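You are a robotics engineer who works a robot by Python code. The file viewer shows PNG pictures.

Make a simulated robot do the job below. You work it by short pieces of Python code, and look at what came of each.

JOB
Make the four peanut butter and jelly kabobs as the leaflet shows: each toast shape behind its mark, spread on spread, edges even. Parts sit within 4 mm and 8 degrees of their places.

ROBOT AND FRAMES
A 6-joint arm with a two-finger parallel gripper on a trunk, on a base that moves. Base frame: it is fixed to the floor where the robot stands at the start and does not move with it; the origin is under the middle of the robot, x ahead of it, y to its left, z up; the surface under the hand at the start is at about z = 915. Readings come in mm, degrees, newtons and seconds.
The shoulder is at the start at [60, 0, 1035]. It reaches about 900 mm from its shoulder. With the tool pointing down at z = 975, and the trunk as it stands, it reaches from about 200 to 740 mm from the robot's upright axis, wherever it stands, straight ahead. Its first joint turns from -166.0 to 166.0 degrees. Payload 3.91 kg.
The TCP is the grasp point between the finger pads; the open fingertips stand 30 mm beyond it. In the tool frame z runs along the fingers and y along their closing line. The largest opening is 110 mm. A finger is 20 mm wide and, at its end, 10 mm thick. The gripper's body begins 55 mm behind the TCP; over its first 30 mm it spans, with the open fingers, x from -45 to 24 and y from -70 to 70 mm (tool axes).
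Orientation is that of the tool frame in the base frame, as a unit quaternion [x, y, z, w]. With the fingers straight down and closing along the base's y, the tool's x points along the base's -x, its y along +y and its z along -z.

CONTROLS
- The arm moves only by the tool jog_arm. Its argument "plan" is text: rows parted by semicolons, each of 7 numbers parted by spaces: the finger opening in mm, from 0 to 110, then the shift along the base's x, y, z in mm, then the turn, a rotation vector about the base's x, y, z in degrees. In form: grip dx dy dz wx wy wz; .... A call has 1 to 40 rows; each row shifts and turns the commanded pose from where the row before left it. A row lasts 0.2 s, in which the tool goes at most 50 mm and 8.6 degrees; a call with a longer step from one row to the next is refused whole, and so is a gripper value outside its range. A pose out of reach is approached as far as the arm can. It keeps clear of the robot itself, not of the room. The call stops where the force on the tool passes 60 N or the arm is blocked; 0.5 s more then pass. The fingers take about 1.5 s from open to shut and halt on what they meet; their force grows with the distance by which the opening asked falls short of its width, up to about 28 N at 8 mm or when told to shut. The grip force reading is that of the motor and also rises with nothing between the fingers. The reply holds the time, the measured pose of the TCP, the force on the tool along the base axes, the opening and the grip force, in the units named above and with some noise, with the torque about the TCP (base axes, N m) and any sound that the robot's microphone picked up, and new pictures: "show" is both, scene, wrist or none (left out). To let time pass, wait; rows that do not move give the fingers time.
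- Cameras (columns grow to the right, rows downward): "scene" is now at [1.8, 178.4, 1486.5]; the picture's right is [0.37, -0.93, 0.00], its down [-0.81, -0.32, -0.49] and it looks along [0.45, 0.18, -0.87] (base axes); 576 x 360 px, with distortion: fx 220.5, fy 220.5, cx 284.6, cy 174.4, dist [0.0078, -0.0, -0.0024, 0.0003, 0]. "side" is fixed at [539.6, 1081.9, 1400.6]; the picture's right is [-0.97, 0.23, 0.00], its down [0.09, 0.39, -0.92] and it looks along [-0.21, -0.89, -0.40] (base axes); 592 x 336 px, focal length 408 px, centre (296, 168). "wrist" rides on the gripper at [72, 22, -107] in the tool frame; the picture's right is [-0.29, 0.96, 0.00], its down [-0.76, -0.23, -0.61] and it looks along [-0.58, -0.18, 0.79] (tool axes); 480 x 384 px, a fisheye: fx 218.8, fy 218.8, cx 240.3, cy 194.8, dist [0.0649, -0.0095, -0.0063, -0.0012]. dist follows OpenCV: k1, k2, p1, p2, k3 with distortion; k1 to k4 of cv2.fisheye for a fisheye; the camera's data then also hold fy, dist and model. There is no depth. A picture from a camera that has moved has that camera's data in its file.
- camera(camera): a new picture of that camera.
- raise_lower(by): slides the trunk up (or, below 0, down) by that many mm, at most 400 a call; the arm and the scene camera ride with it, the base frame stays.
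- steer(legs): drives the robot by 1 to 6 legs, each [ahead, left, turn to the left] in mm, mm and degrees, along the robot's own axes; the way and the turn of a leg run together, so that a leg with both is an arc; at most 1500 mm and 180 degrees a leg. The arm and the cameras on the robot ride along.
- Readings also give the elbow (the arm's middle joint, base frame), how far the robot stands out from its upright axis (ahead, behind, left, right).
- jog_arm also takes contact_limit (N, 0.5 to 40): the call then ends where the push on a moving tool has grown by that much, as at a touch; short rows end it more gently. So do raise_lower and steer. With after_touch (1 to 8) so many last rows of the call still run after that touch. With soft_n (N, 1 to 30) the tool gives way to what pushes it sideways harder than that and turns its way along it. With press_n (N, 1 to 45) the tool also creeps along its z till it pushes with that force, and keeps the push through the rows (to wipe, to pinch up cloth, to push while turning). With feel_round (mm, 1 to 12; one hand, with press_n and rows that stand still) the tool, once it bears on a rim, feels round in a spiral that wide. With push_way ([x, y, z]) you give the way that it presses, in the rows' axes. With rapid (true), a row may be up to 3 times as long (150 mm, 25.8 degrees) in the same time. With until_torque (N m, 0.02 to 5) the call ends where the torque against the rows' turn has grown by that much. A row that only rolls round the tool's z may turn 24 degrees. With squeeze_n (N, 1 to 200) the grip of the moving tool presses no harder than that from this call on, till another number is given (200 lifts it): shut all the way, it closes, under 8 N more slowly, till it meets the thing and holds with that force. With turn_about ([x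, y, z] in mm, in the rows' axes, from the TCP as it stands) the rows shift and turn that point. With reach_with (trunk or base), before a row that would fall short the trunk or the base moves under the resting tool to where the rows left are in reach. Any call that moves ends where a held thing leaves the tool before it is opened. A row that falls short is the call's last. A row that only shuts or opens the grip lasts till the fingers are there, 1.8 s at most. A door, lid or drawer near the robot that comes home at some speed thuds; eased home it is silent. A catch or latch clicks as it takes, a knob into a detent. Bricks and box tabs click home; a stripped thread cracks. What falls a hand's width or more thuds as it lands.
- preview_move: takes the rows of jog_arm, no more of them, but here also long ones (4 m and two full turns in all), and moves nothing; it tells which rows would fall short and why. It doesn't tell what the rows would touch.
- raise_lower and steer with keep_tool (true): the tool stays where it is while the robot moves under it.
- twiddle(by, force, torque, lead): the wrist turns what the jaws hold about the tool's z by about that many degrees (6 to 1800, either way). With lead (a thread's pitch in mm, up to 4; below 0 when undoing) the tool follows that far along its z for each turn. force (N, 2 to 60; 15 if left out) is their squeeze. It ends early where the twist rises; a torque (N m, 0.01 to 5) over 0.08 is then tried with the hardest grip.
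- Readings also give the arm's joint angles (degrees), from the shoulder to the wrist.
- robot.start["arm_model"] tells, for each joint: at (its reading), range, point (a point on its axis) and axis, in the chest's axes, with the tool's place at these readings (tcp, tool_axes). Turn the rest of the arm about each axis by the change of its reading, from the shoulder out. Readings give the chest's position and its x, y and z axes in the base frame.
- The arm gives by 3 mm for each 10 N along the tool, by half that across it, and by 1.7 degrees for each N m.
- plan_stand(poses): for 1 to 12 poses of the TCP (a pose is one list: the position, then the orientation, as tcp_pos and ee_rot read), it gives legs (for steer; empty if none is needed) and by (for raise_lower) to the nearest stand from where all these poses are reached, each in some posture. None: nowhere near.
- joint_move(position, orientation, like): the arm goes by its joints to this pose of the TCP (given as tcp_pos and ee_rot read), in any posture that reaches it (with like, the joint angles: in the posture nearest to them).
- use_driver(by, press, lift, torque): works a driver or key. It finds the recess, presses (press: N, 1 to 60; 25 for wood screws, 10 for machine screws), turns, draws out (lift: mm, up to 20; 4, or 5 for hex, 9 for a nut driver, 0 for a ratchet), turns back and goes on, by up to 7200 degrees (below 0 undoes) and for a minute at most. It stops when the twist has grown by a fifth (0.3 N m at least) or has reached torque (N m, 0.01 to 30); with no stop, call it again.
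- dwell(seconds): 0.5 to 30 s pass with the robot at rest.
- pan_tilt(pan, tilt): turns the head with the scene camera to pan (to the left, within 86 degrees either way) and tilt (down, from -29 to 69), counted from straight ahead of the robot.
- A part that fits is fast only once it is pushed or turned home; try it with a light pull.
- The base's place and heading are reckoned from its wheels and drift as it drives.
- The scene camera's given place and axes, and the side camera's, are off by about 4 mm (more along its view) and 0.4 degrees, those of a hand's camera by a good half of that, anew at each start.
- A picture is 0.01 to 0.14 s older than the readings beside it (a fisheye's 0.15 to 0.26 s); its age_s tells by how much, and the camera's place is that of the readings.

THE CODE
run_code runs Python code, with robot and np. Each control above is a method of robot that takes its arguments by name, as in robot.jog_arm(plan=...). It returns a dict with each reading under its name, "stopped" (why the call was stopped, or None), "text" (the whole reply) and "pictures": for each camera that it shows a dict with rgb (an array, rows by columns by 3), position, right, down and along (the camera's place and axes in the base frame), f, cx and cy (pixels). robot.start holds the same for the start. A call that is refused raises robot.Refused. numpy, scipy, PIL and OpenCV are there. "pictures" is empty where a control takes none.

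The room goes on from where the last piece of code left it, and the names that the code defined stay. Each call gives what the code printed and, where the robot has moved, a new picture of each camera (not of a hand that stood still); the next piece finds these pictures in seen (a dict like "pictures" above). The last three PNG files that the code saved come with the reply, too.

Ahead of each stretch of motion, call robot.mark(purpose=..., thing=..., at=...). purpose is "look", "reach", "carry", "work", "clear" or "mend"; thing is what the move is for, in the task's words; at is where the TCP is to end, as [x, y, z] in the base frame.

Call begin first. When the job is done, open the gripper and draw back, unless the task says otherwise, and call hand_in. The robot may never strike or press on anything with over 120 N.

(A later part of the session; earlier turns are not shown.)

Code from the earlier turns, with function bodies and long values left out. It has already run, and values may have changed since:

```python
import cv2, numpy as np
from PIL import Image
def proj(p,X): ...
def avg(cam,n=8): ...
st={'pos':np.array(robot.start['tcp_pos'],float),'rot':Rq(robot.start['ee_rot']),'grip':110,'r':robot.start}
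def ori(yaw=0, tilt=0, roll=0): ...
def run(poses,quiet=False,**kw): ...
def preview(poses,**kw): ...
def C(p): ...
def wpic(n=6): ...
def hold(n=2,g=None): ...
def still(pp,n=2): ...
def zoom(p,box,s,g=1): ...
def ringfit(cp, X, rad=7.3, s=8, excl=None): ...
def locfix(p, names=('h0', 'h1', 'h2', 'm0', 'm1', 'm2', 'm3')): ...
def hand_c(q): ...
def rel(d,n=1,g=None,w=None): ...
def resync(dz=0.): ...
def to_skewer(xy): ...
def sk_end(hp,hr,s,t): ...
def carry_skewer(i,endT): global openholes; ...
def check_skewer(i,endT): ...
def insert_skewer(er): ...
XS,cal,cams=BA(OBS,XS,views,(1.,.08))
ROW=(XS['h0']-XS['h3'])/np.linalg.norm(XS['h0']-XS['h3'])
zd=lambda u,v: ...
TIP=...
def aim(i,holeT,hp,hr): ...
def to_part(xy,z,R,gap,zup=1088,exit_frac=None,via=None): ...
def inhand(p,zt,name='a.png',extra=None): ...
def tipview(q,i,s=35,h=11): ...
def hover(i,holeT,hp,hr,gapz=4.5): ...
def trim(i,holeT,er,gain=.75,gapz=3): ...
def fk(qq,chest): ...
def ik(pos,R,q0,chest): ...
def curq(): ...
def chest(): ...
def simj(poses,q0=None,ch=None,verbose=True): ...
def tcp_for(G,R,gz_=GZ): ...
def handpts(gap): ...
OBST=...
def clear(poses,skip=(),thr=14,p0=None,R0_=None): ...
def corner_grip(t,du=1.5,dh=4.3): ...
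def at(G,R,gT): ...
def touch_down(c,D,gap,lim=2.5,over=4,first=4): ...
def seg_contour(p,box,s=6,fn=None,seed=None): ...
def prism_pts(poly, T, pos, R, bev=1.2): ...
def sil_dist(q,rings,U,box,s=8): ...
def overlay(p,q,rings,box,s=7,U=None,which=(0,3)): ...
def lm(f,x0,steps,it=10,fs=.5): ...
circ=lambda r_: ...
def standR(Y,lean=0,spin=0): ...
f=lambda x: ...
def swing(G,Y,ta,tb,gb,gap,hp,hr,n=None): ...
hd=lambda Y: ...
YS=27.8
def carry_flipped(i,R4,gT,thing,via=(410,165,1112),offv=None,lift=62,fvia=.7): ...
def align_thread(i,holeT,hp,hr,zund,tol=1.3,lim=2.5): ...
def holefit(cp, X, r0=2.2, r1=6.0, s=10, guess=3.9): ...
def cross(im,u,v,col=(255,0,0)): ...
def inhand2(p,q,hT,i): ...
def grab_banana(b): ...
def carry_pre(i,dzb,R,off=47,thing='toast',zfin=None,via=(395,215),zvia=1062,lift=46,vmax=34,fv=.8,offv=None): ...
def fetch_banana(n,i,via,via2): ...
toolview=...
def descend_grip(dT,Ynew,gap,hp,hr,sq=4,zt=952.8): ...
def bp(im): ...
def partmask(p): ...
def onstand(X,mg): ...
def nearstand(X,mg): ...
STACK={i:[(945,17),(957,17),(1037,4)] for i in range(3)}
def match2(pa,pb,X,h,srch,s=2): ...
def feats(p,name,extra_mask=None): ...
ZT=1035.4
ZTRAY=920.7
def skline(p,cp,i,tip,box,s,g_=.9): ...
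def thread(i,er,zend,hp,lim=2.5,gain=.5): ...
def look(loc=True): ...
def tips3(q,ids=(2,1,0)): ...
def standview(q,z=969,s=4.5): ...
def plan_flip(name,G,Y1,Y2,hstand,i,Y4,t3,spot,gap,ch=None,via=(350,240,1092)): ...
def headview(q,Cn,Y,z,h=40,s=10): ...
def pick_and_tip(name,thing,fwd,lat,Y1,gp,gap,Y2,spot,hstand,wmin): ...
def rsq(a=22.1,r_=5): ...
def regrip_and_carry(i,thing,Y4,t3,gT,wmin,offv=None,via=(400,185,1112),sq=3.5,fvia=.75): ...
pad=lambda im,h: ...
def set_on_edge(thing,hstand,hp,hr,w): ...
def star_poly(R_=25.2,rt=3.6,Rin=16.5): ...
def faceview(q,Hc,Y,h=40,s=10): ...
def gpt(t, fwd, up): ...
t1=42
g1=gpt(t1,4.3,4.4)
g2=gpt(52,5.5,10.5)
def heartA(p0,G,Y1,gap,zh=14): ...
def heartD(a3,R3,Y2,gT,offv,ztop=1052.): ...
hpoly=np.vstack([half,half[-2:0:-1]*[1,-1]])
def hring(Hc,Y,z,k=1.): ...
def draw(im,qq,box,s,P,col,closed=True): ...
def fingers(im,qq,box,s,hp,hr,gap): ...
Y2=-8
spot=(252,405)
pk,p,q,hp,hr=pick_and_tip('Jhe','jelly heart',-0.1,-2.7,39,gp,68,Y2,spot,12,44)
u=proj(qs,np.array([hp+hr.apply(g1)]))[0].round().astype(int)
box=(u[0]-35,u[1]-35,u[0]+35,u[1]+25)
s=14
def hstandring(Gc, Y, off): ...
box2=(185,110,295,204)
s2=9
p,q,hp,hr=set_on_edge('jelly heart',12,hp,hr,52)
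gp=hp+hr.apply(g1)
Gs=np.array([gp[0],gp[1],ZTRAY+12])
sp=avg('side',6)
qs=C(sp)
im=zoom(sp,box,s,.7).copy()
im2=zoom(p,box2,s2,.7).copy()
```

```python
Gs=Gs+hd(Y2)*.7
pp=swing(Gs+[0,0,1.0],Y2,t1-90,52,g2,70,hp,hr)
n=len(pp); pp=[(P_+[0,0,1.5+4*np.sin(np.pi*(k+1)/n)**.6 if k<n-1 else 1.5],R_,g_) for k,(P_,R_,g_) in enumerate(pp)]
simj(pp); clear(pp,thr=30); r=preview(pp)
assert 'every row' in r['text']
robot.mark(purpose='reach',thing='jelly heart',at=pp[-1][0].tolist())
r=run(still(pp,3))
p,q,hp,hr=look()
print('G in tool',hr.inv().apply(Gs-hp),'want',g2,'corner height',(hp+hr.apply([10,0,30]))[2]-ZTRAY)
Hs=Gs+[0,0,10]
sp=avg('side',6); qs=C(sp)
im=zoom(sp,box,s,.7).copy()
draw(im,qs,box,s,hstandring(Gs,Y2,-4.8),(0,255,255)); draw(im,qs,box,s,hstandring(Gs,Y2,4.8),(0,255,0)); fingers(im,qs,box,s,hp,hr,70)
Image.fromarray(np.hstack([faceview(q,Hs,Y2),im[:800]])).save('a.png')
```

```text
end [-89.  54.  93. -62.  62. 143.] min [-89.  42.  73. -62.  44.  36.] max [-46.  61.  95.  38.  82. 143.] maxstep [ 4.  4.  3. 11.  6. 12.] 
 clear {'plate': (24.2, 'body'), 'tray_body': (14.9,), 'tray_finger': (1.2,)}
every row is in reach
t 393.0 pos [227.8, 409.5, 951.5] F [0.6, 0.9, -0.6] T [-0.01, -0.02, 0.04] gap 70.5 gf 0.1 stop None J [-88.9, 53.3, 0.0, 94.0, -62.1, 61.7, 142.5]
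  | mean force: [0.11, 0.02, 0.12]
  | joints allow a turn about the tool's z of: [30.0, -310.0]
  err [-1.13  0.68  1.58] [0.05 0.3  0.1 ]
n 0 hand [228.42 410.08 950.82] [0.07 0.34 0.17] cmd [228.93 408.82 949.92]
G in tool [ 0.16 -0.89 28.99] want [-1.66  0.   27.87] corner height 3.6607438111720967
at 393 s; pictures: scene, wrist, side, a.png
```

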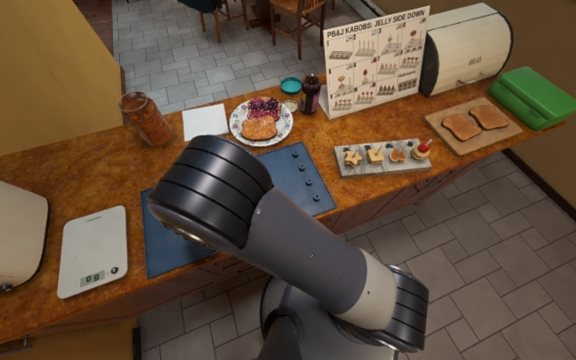

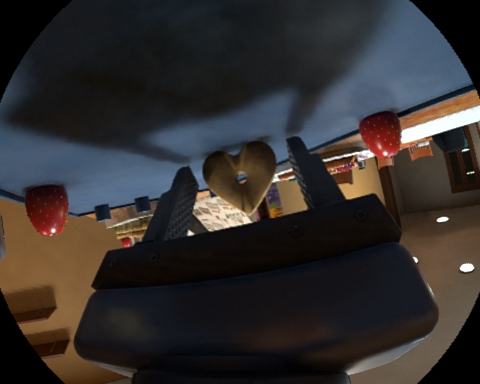

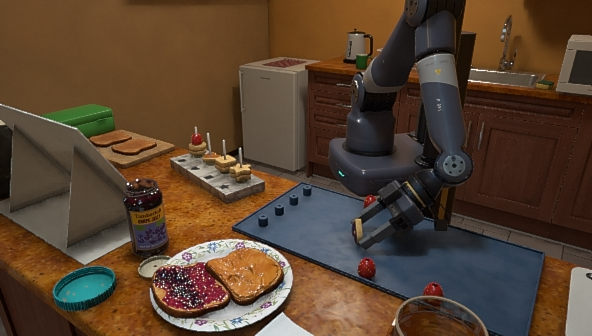

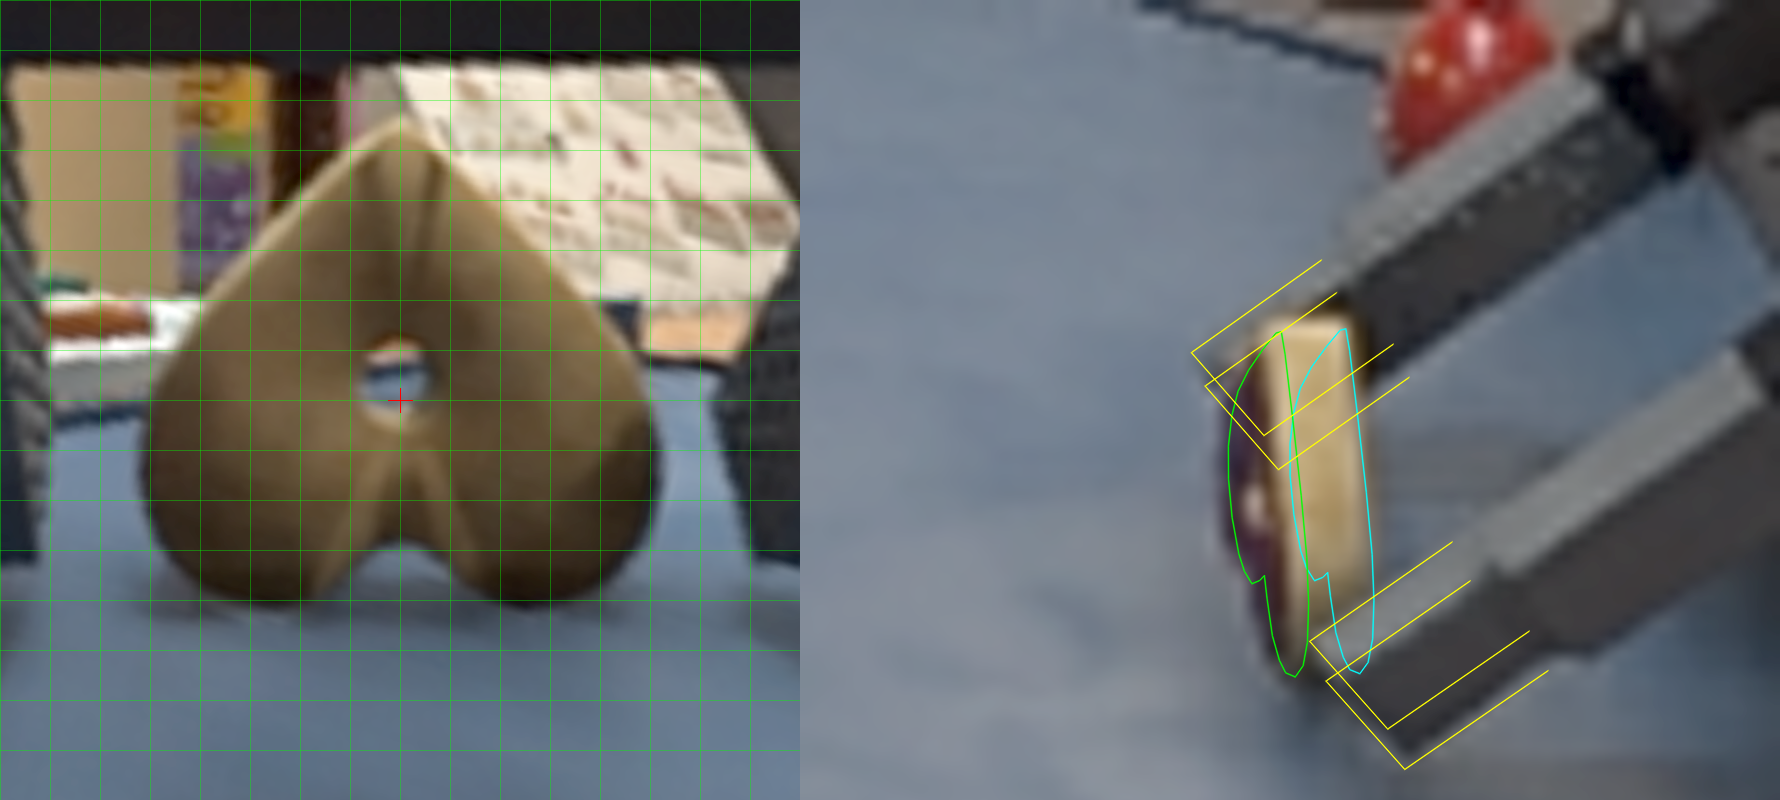

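```python
gT=np.array([-8.8,0,21.3]); offv=hd(YS)*27+ROW*4
d=hd(Y2)*1.0+[0,0,-.5]-hd(Y2+90)*.9
ppD,a4,R4=heartD(st['pos']+d,st['rot'],Y2,gT,offv); simj(ppD); clear(ppD,thr=20); r=preview(ppD); print(ROW,a4)
assert 'every row' in r['text']
run(rel(d,1,g=63),quiet=True)
run(hold(1,0)+hold(2,0),squeeze_n=3.5); pk=wpic()
assert pk['gap']>44
robot.mark(purpose='carry',thing='jelly heart',at=at([*XS['h2'][:2],975],R4,gT).tolist())
r=run(still(ppD,3))
assert not r['stopped']
p,q,hp,hr=look(); G=hp+hr.apply(gT); print('toast',G)
Image.fromarray(np.hstack([cross(headview(q,G,YS,G[2]+6),400,400),np.vstack([cross(tipview(q,2),385,385),np.zeros((30,770,3),np.uint8)])])).save('a.png')
```

```text
end [ -5.  60.  45. -15. 111. -24.] min [-89.  24.  45. -62.  48. -24.] max [ -5.  60. 104.  -4. 112. 142.] maxstep [ 7.  5.  7.  9.  8. 17.] 
 clear {'tray_body': (16.1,), 'tray_finger': (4.0,)}
every row is in reach
[-0.47  0.88 -0.  ] [ 563.08   -5.57 1074.2 ]
t 395.9 pos [228.6, 409.2, 951.2] F [-0.4, 0.3, -0.4] T [-0.01, -0.01, 0.02] gap 47.8 gf 3.9 stop None J [-88.8, 53.5, 0.0, 94.1, -62.6, 61.9, 143.0]
  | mean force: [-0.29, 0.06, 0.45]
  | joints allow a turn about the tool's z of: [30.0, -310.0]
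  err [-1.19  1.41  1.78] [-0.02  0.05  0.21]
t 401.6 pos [562.2, -4.5, 1075.6] F [-0.1, -0.4, -0.4] T [0.03, 0.01, -0.03] gap 47.1 gf 2.5 stop None J [-4.9, 59.0, 0.0, 45.6, -14.5, 110.6, -23.3]
  | mean force: [-0.04, -0.03, 0.13]
  | joints allow a turn about the tool's z of: [190.0, -140.0]
  err [-0.88  1.07  1.4 ] [ 0.1   0.12 -0.42]
loc n 24 shift [0.21 0.7  1.19] rot [ 0.06 -0.27 -0.07] med px 0.5 -> 0.11
n 24 hand [ 561.     -3.54 1074.32] [-0.04  0.21 -0.41] cmd [ 563.08   -5.57 1074.2 ]
toast [ 555.43   -6.39 1052.14]
at 402 s; pictures: scene, wrist, side, a.png
```

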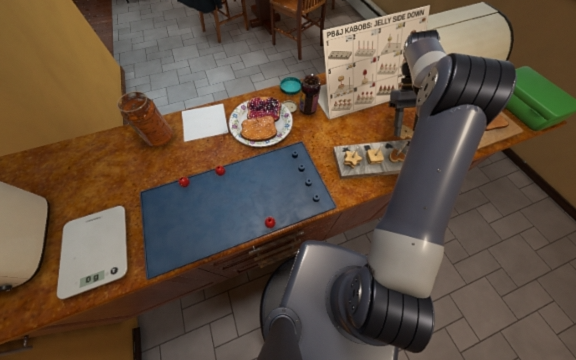

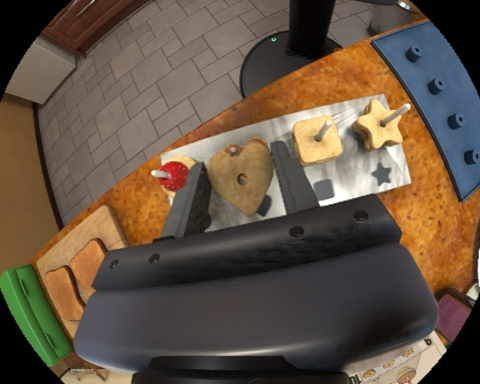

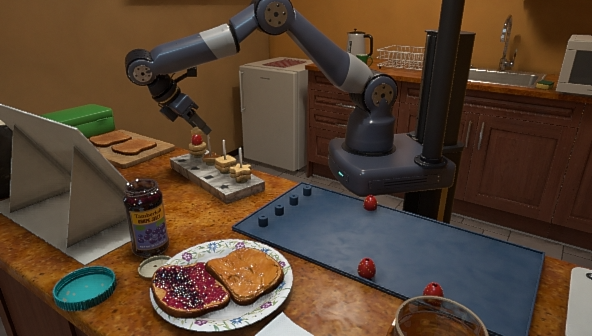

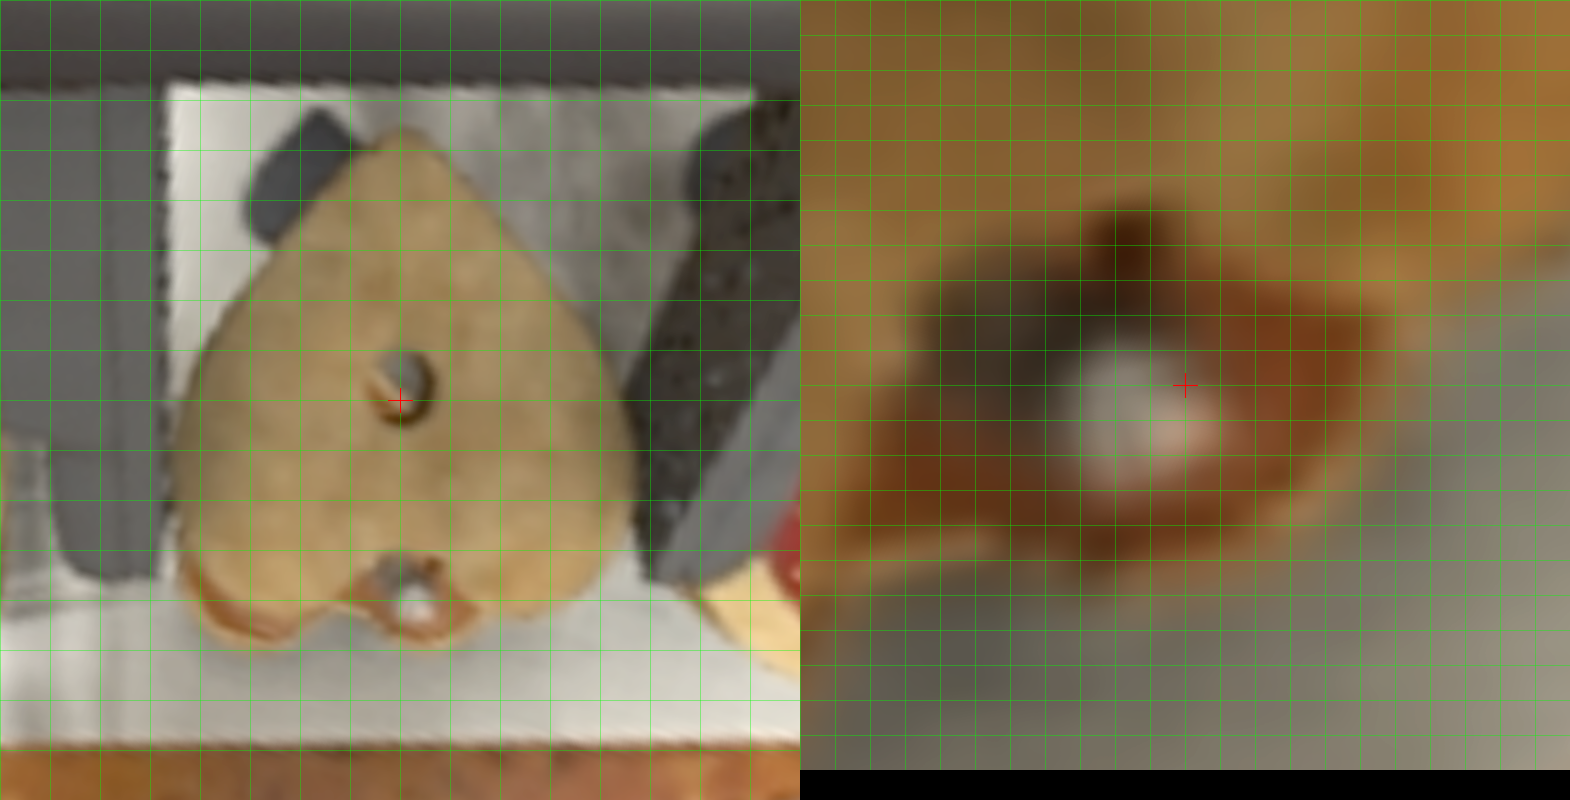

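```python
TIP[2]=np.array([534.75,-23.4,ZT])
Hc=G+hd(YS)*1.2-hd(YS+90)*.2
sp=avg('side',8); qs=C(sp)
u=proj(qs,np.array([Hc]))[0].round().astype(int); box=(u[0]-25,u[1]-22,u[0]+25,u[1]+22); s=18
im=zoom(sp,box,s,.7).copy(); im0=im.copy()
draw(im,qs,box,s,hring(Hc,YS+180,Hc[2]+5),(0,255,0)); draw(im,qs,box,s,hring(Hc,YS+180,Hc[2]-5),(0,255,255)); fingers(im,qs,box,s,hp,hr,47)
u=proj(qs,np.array([TIP[2]]))[0]; cv2.circle(im,tuple(((u-box[:2]+.5)*s-.5).round().astype(int)),4,(255,0,0),-1)
Image.fromarray(np.hstack([im0,im])).save('a.png')
```

```text
at 402 s; pictures: a.png
```

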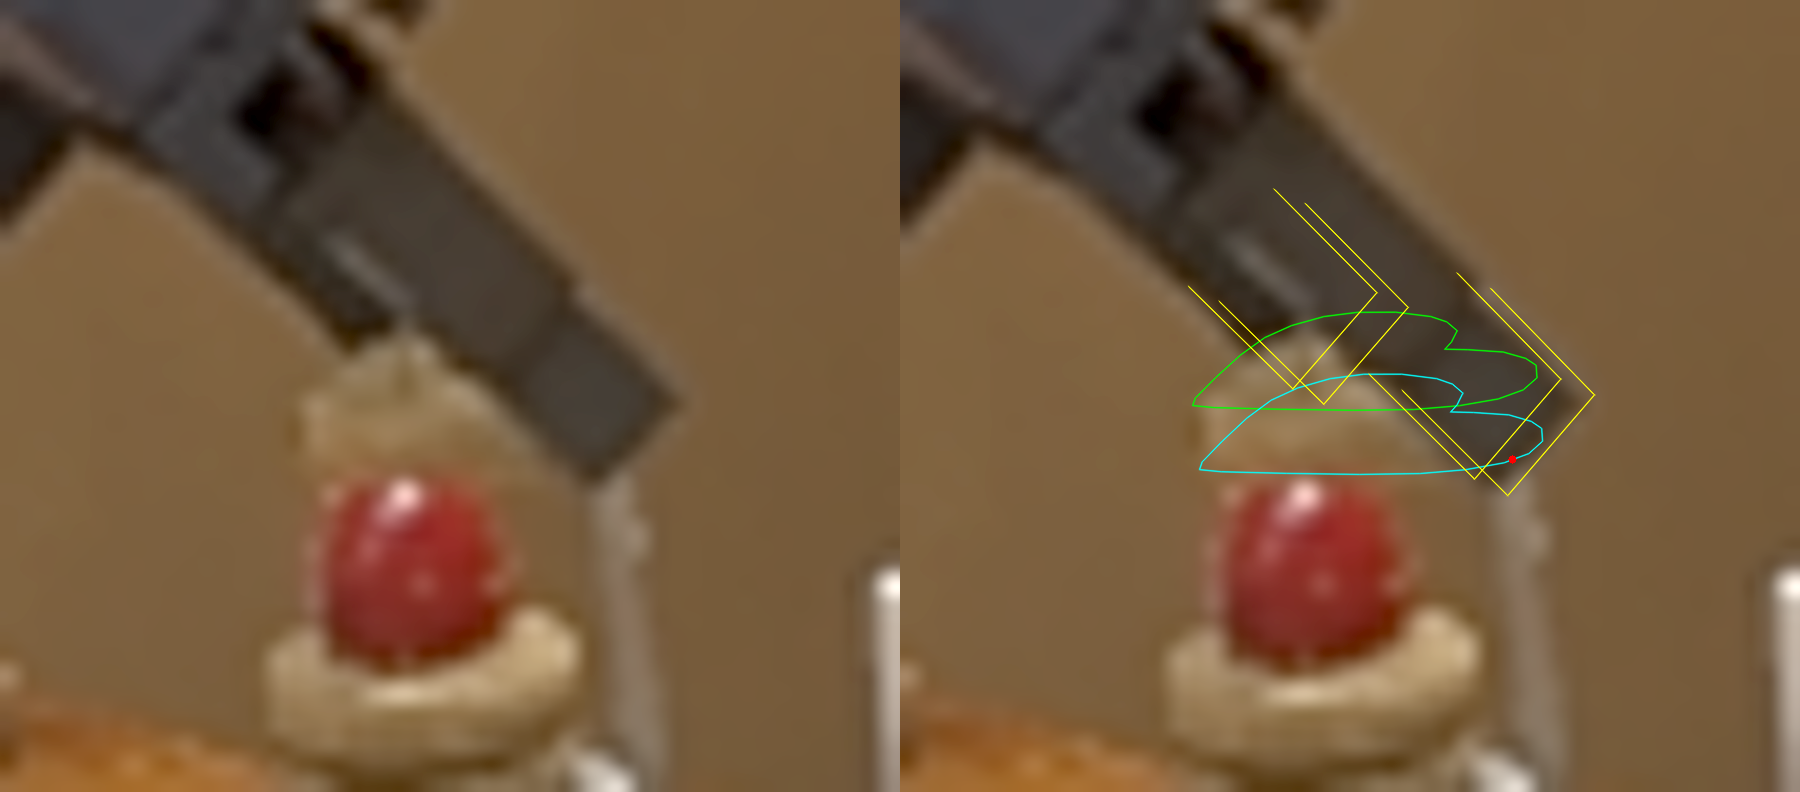

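```python
holeT=hr.inv().apply(Hc-[0,0,6.3]-hp); print(holeT)
p,q,hp,hr,ok=align_thread(2,holeT,hp,hr,968.3,tol=1.4)
print(ok)
u=hp+hr.apply(holeT)
sp=avg('side',4)
Image.fromarray(np.hstack([cross(headview(q,u,YS,u[2]+12),400,400),cv2.resize(zoom(sp,(180,120,245,185),13,.8),(800,800))])).save('a.png')
```

```text
[-13.64  -0.2   25.51]
tip - hole [-21.84 -17.39 -10.44]
loc n 21 shift [ 0.17  2.12 -0.3 ] rot [-0.03 -0.15 -0.03] med px 0.75 -> 0.09
n 21 hand [ 540.28  -18.99 1069.62] [-0.03  0.24 -0.42] cmd [ 541.24  -22.96 1068.26]
tip - hole [-1.1  -1.94 -5.74]
loc n 22 shift [ 0.26  1.63 -0.02] rot [ 0.08 -0.11  0.05] med px 0.46 -> 0.12
n 22 hand [ 539.9   -20.5  1067.41] [-0.04  0.23 -0.41] cmd [ 540.42  -24.41 1065.52]
tip - hole [-0.73 -0.42 -3.53]
t 408.2 pos [536.5, -21.7, 1000.0] F [-0.9, -0.4, 0.2] T [0.03, 0.0, 0.01] gap 47.1 gf 2.5 stop stopped in row 18: the force on the tool changed by as much as was asked; the commanded pose now lies on the row's line, as far along as the tool got J [-3.4, 60.8, 0.0, 56.3, -14.6, 98.3, -21.5]
  | joints allow a turn about the tool's z of: [190.0, -150.0]
  | stopped in row 18: the force on the tool changed by as much as was asked; the commanded pose now lies on the row's line, as far along as the tool got
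  err [0. 0. 0.] [0. 0. 0.]
loc n 12 shift [-0.24  1.85 -0.69] rot [ 0.11 -0.14 -0.03] med px 0.9 -> 0.15
n 12 hand [ 536.85  -21.25 1000.02] [-0.02  0.33 -0.44] cmd [ 537.6  -23.7 1000. ]
underside at [532.38 -23.71 971.55] wanted z 968.3
True
at 408 s; pictures: scene, wrist, side, a.png
```

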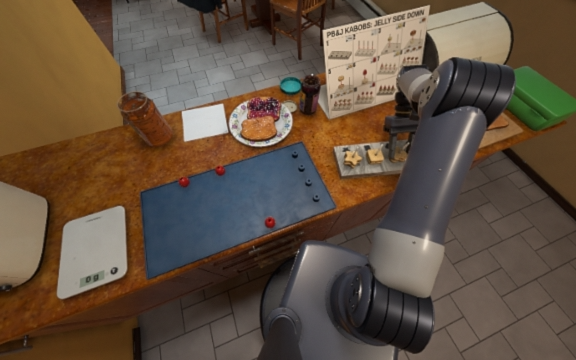

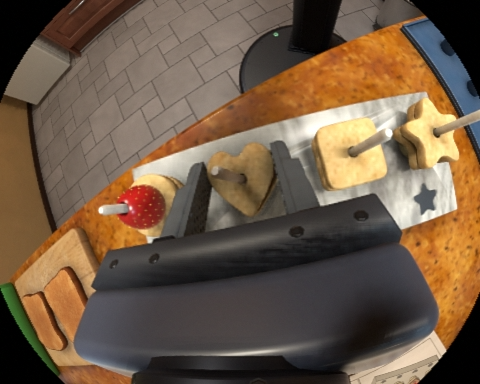

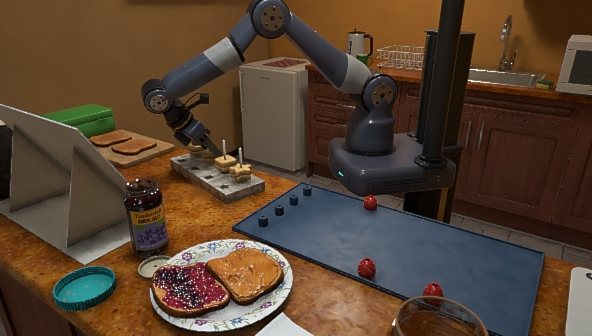

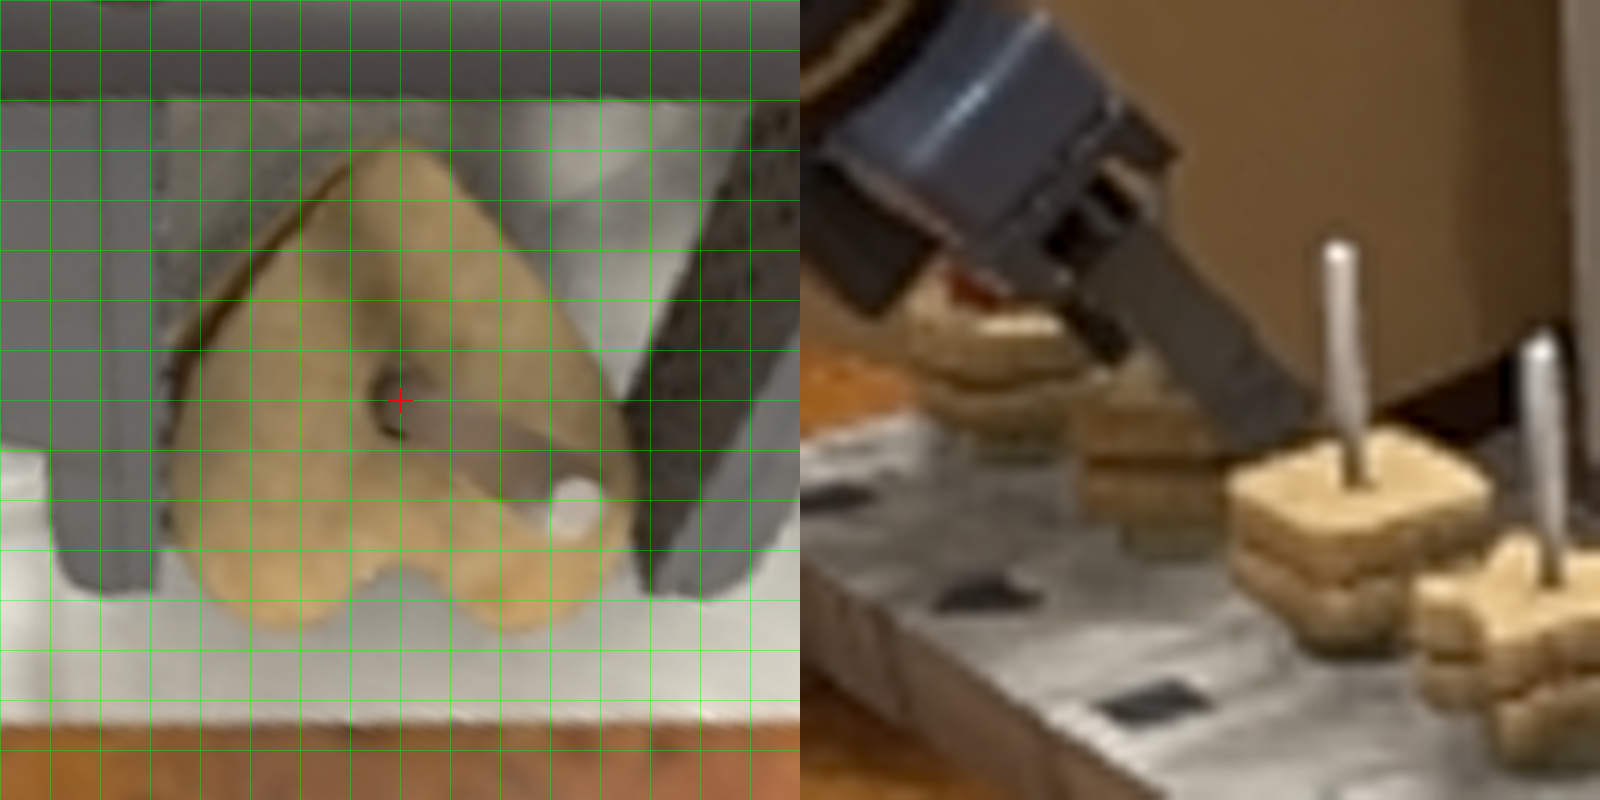

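```python
robot.mark(purpose='clear',thing='jelly heart',at=(st['pos']+[0,0,95]).tolist())
run(rel([0,0,.8],1,g=51),quiet=True); run(hold(1,56)+hold(3,62))
p,q,hp,hr=look()
OBST['st2']=(XS['h2'][:2].copy(),28,982); STACK[2]=[(945,17),(957,30),(982,30),(1037,6)]
sp=avg('side',4)
Image.fromarray(np.hstack([cross(headview(q,XS['h2'],YS,981.5),400,400),cv2.resize(zoom(sp,(180,120,245,185),13,.8),(800,800))])).save('a.png')
```

```text
t 410.4 pos [536.0, -21.0, 1000.8] F [-0.3, -0.1, -0.5] T [0.01, 0.0, 0.0] gap 62.5 gf 0.1 stop None J [-3.6, 60.8, 0.0, 56.2, -14.8, 98.6, -21.8]
  | mean force: [-0.1, 0.07, 0.04]
  | joints allow a turn about the tool's z of: [190.0, -150.0]
  err [-1.6  2.7  0. ] [-0.07  0.5   0.09]
loc n 11 shift [0.27 1.05 0.12] rot [ 0.05 -0.05  0.02] med px 0.81 -> 0.12
n 11 hand [ 536.46  -20.87 1000.37] [-0.12  0.63 -0.06] cmd [ 537.6  -23.7 1000.8]
at 410 s; pictures: scene, wrist, side, a.png
```

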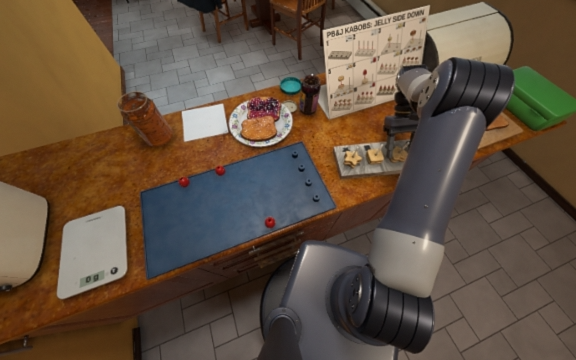

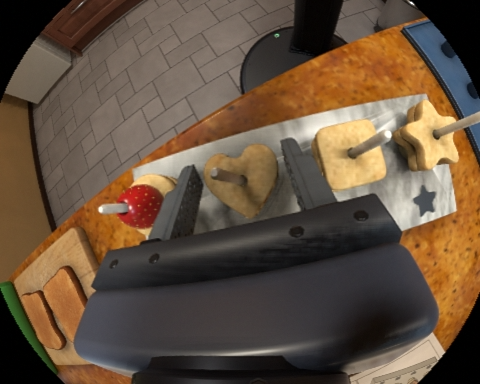

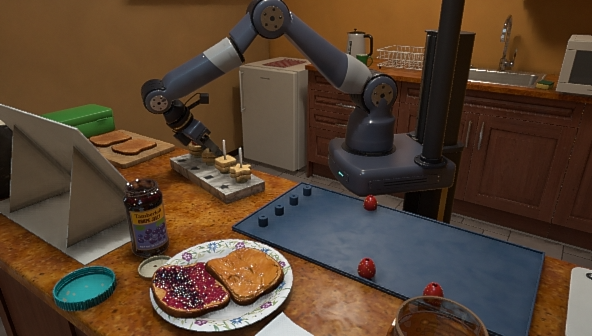

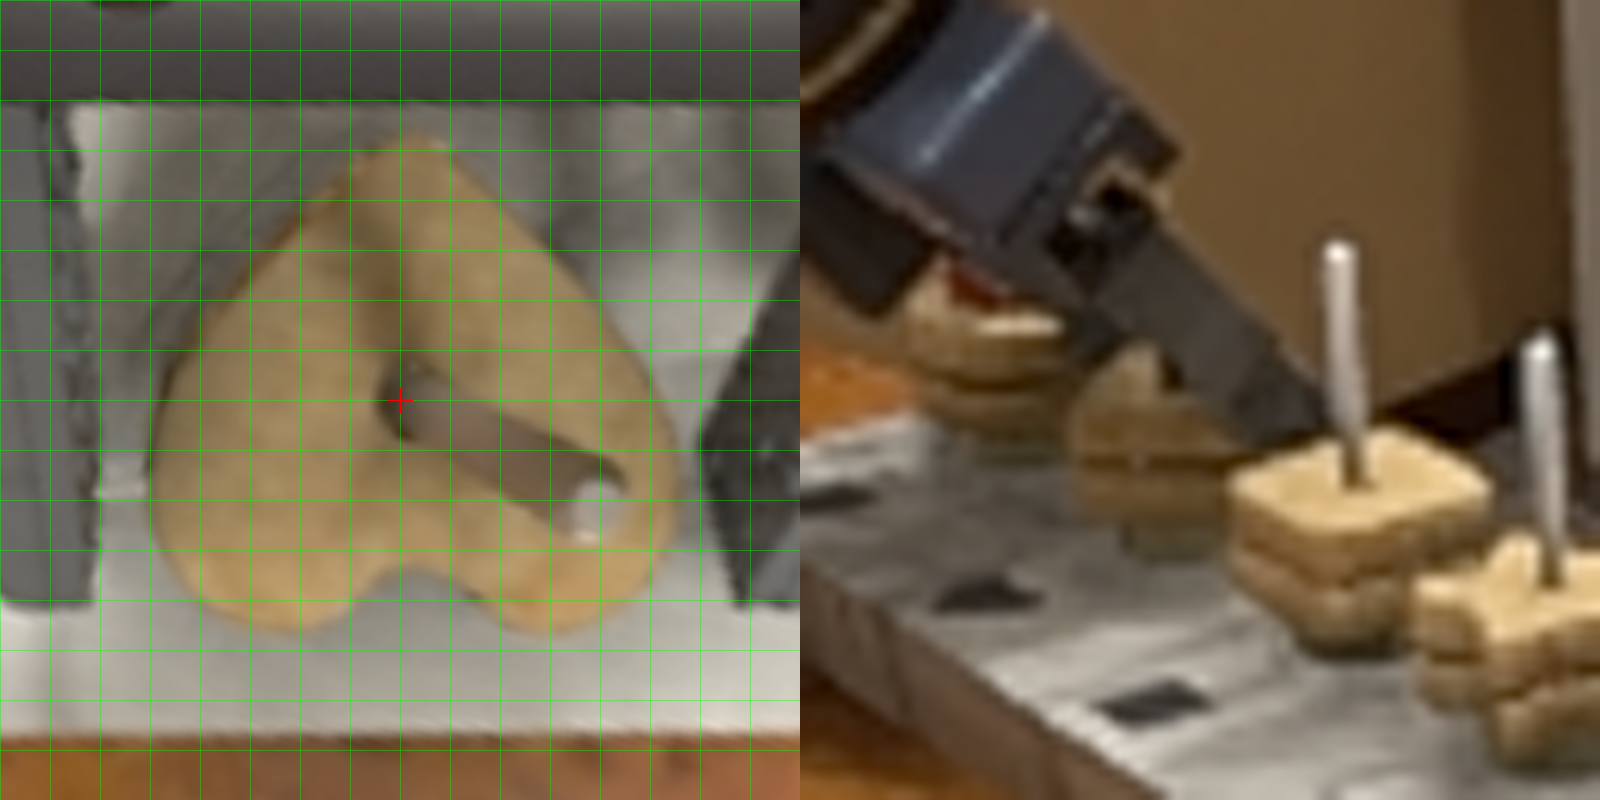

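```python
RB=ori(28)
b=OBST['r3'][0].copy()
pp=to_part(b,954.2+32,RB,48,zup=1084,via=(420,215,1100)); simj(pp); clear(pp,skip=('r3',),thr=14); r=preview(pp)
assert 'every row' in r['text']
k=next(i for i,P_ in enumerate(pp) if P_[0][2]>1060)
pp=[(P_,R_,62 if i<=k else g_) for i,(P_,R_,g_) in enumerate(pp)]
robot.mark(purpose='reach',thing='strawberry',at=[b[0],b[1],954.2])
r=run(still(pp,3))
p,q,hp,hr=look()
def berryview(p,q,b):
    return np.hstack([cross(headview(q,b,28,953.6,h=30,s=13),390,390),cv2.resize(zoom(p,(180,100,300,220),7,.8),(780,780))])
Image.fromarray(berryview(p,q,b)).save('a.png'); print(hp[:2]-b)
```

```text
end [-67.  54.  64.  -0.  62.  39.] min [-67.  36.  54. -15.  62. -24.] max [ -4.  61.  78.   4. 106.  39.] maxstep [5. 4. 6. 3. 4. 4.] 
 clear {'st2': (0.2, 'finger'), 'st3': (3.0, 'finger'), 'berry3': (11.7, 'finger'), 'tray_body': (100.1,)}
every row is in reach
t 415.7 pos [274.3, 516.8, 985.6] F [0.3, -0.3, 0.7] T [0.01, 0.01, 0.03] gap 47.5 gf 0.2 stop None J [-67.4, 53.8, 0.0, 64.3, 0.5, 62.0, 39.3]
  | mean force: [-0.05, -0.11, -0.06]
  | joints allow a turn about the tool's z of: [130.0, -210.0]
  err [-0.93  1.34 -0.6 ] [ 0.11  0.5  -0.09]
loc n 4 shift [-1.52 -0.48 -0.05] rot [ 0.07 -0.05 -0.03] med px 1.41 -> 0.15
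n 4 hand [273.29 516.37 985.34] [-0.05  0.63 -0.1 ] cmd [275.23 515.46 986.2 ]
[-1.94  0.91]
at 416 s; pictures: scene, wrist, side, a.png
```

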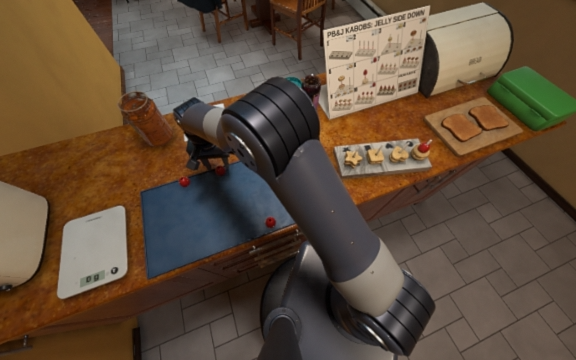

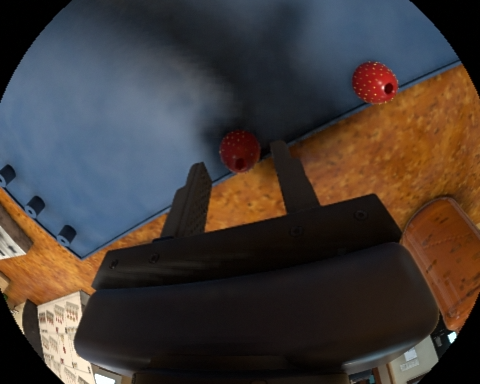

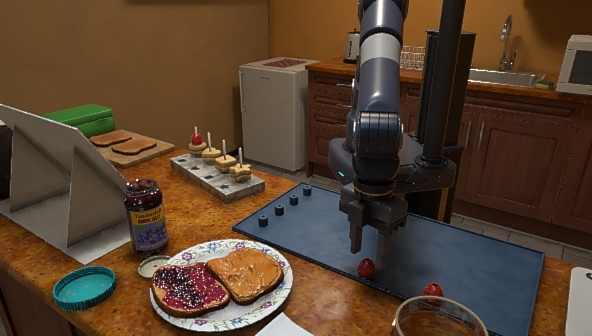

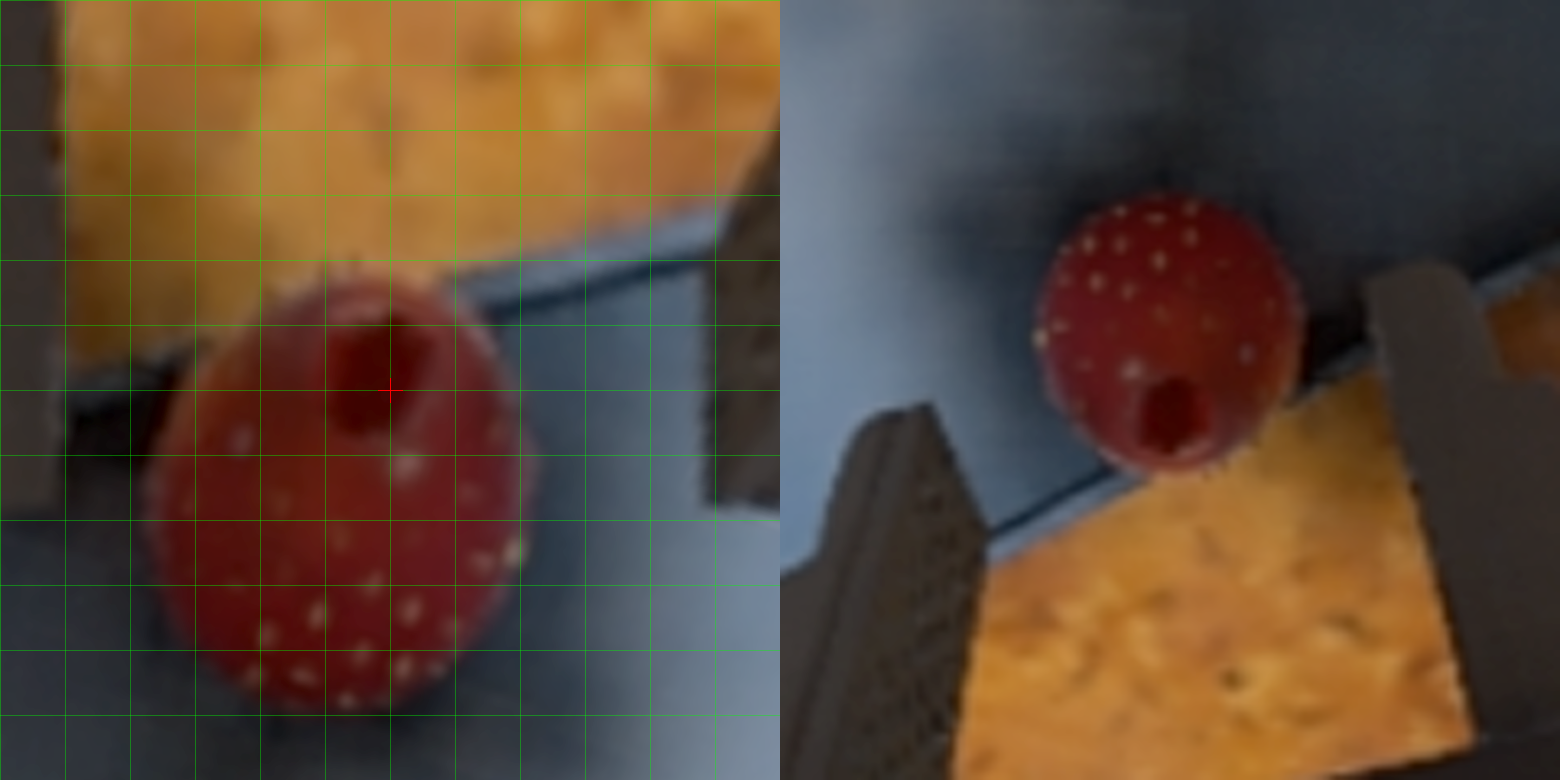

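```python
bc=np.array([*b,0])+hd(28)*1.15+hd(118)*.9
Image.fromarray(np.hstack([cross(headview(q,bc,28,921,h=60,s=7),420,420),cross(headview(q,bc,28,926,h=60,s=7),420,420)])).save('a.png')
```

```text
at 416 s; pictures: a.png
```

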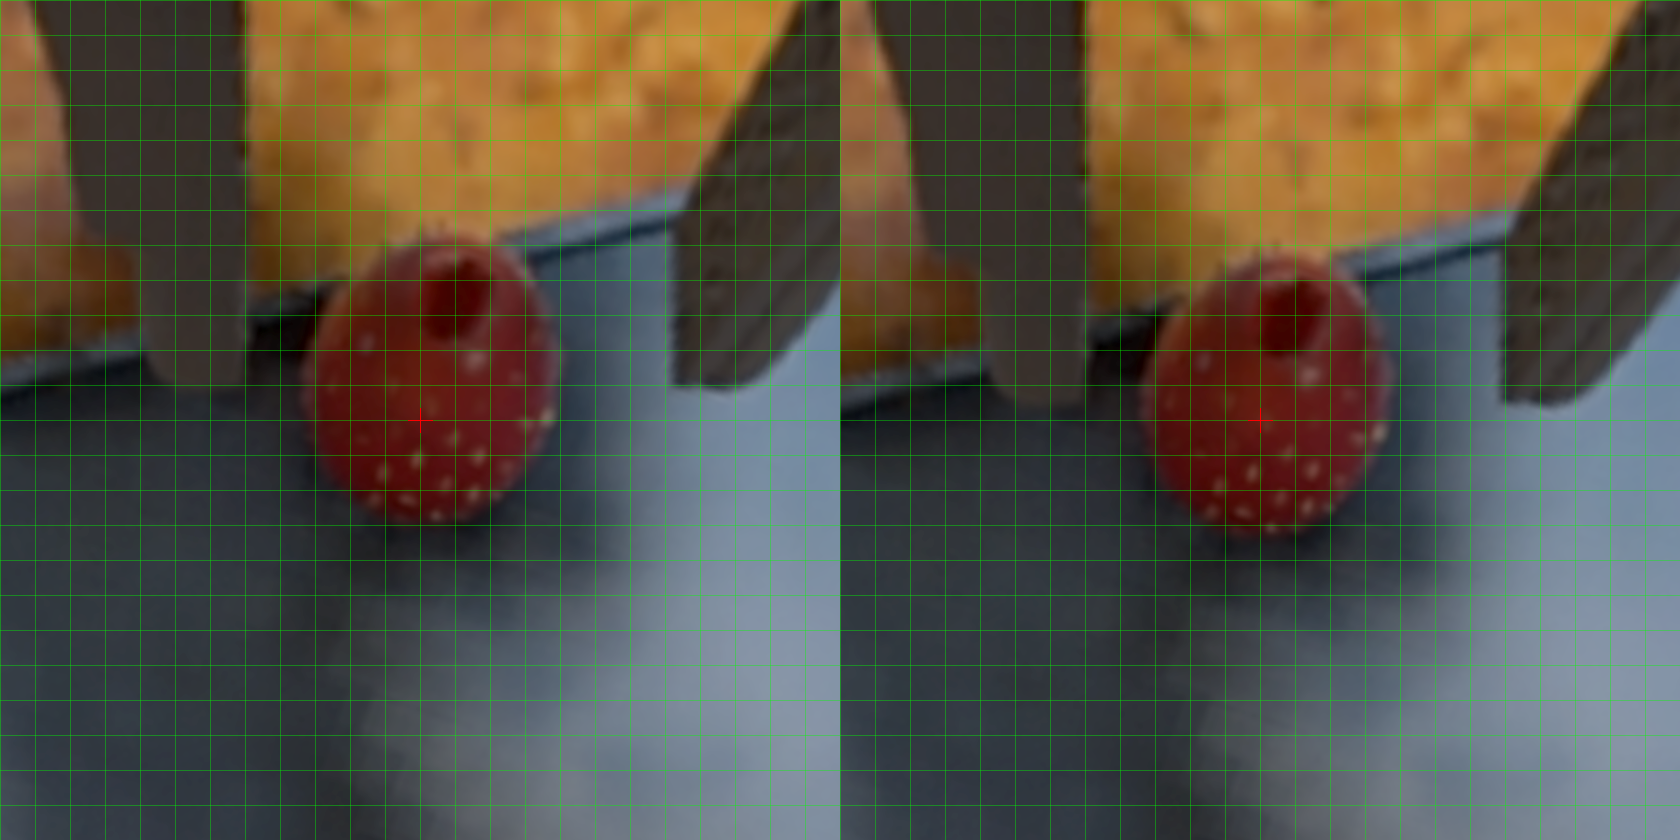

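```python
def berry_grip(bc,Y0,Y1,hp,hr,sq=3,zt=954.2,gap=46):
    p0=st['pos'].copy(); c=(np.array([bc[0],bc[1],0])-(hp+hr.apply([0,0,18])))*[1,1,0]; D=hp[2]-zt; print('shift',c,'down',D)
    run([(p0+c*fc+[0,0,-D*f],ori(Y0+(Y1-Y0)*fy),gap) for fc,f,fy in((.7,.15,.35),(1,.45,.8),(1,.75,1),(1,.93,1),(1,1,1))],quiet=True)
    run(hold(1,0)+hold(2,0),squeeze_n=sq)
    p,q,hp,hr=look(); zt_=hr.inv().apply(np.array([bc[0],bc[1],953.6])-hp); print('top in tool (model)',zt_,'bottom dz',hp[2]-ZTRAY)
    Image.fromarray(np.hstack([cross(toolview(p,hp[2]-953.6,h=25,s=16),400,400),cv2.resize(zoom(p,(190,120,300,230),7,.8),(800,800))])).save('a.png')
    return p,q,hp,hr
p,q,hp,hr=berry_grip(bc,28,42,hp,hr)
```

```text
shift [ 2.73  0.44 -0.  ] down 31.13703974385203
t 419.6 pos [277.5, 516.9, 954.9] F [-0.3, 0.9, -0.1] T [-0.01, -0.03, -0.01] gap 31.2 gf 3.1 stop None J [-67.0, 56.9, 0.0, 64.6, 0.5, 58.5, 24.7]
  | mean force: [0.03, 0.21, -0.12]
  | joints allow a turn about the tool's z of: [140.0, -190.0]
  err [-0.47  1.   -0.16] [0.09 0.4  0.05]
n 0 hand [277.96 517.25 954.02] [0.11 0.54 0.03] cmd [277.97 515.9  955.06]
top in tool (model) [1.89 1.09 0.44] bottom dz 33.32250748233241
at 420 s; pictures: scene, wrist, side, a.png
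```

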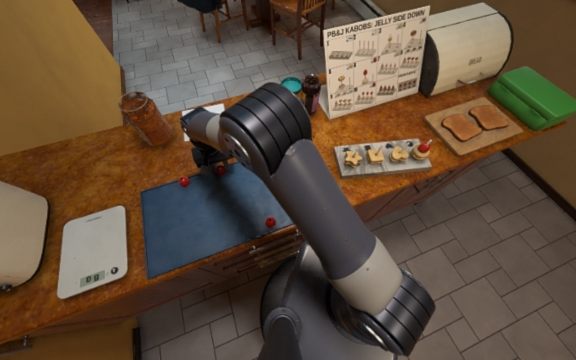

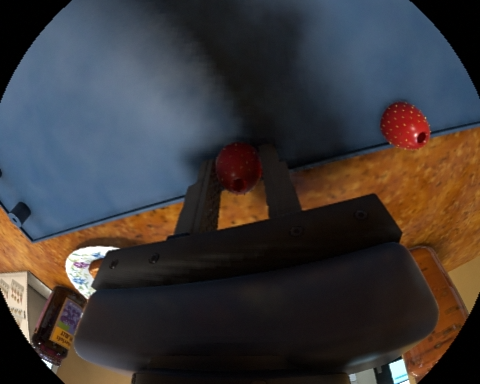

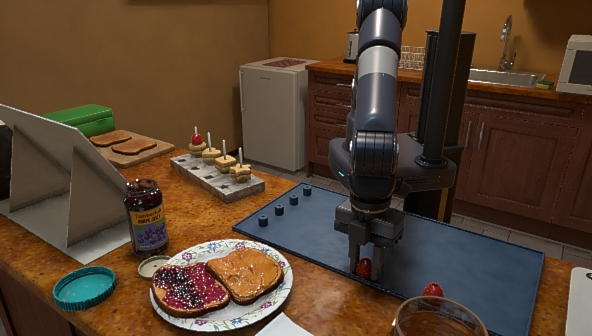

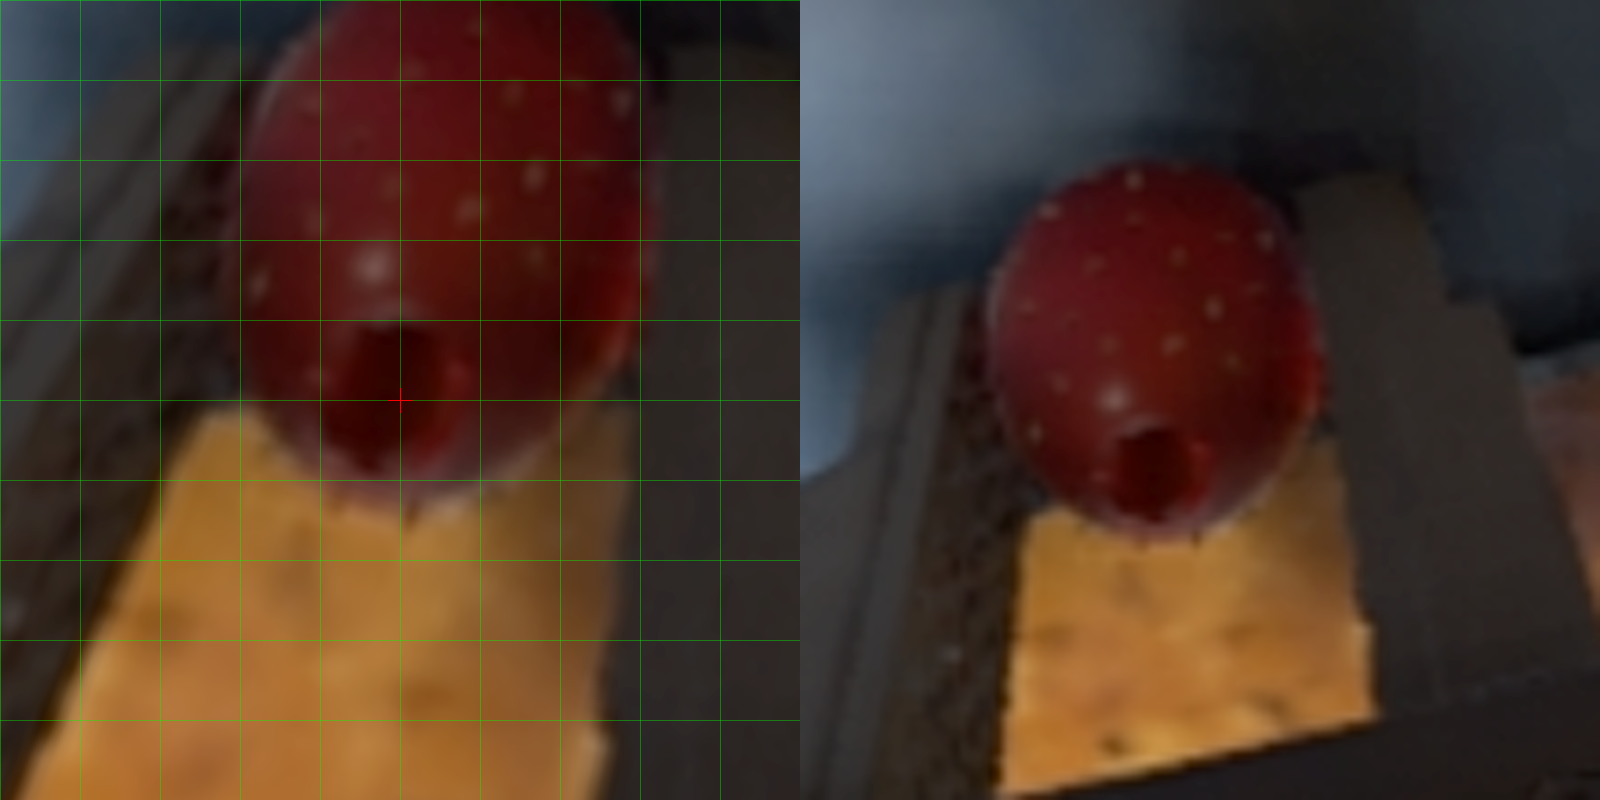

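```python
OBST.pop('r3',None); dzb=33.3; holeT=np.array([0.5,-0.25,dzb]); TIP[2]=np.array([532.6,-23.2,ZT])
pk=p
p,q,hp,hr=carry_pre(2,dzb,RB,off=43,thing='strawberry',zfin=981,via=(390,260),lift=60)
def berrycheck(i):
    Image.fromarray(np.hstack([cross(toolview(p,dzb-32.9,h=25,s=16),400,400)[:770],cross(tipview(q,i),385,385)])).save('a.png')
berrycheck(2)
```

```text
clear {'tray_body': (90.6,), 'tray_finger': (5.6,)}
t 425.2 pos [510.3, 16.4, 1077.0] F [0.6, 0.7, -0.7] T [0.03, 0.01, -0.03] gap 31.2 gf 3.5 stop None J [-1.8, 31.5, 0.0, 85.8, 0.4, 62.8, -26.5]
  | mean force: [-0.13, -0.15, -0.15]
  | joints allow a turn about the tool's z of: [190.0, -140.0]
  err [-2.23  1.57 -0.8 ] [0.33 0.08 0.13]
loc n 30 shift [-0.21 -0.65  0.81] rot [-0.01 -0.01 -0.05] med px 0.46 -> 0.07
n 30 hand [ 509.65   14.95 1077.36] [0.3  0.26 0.13] cmd [ 512.53   14.83 1077.8 ]
at 425 s; pictures: scene, wrist, side, a.png
```

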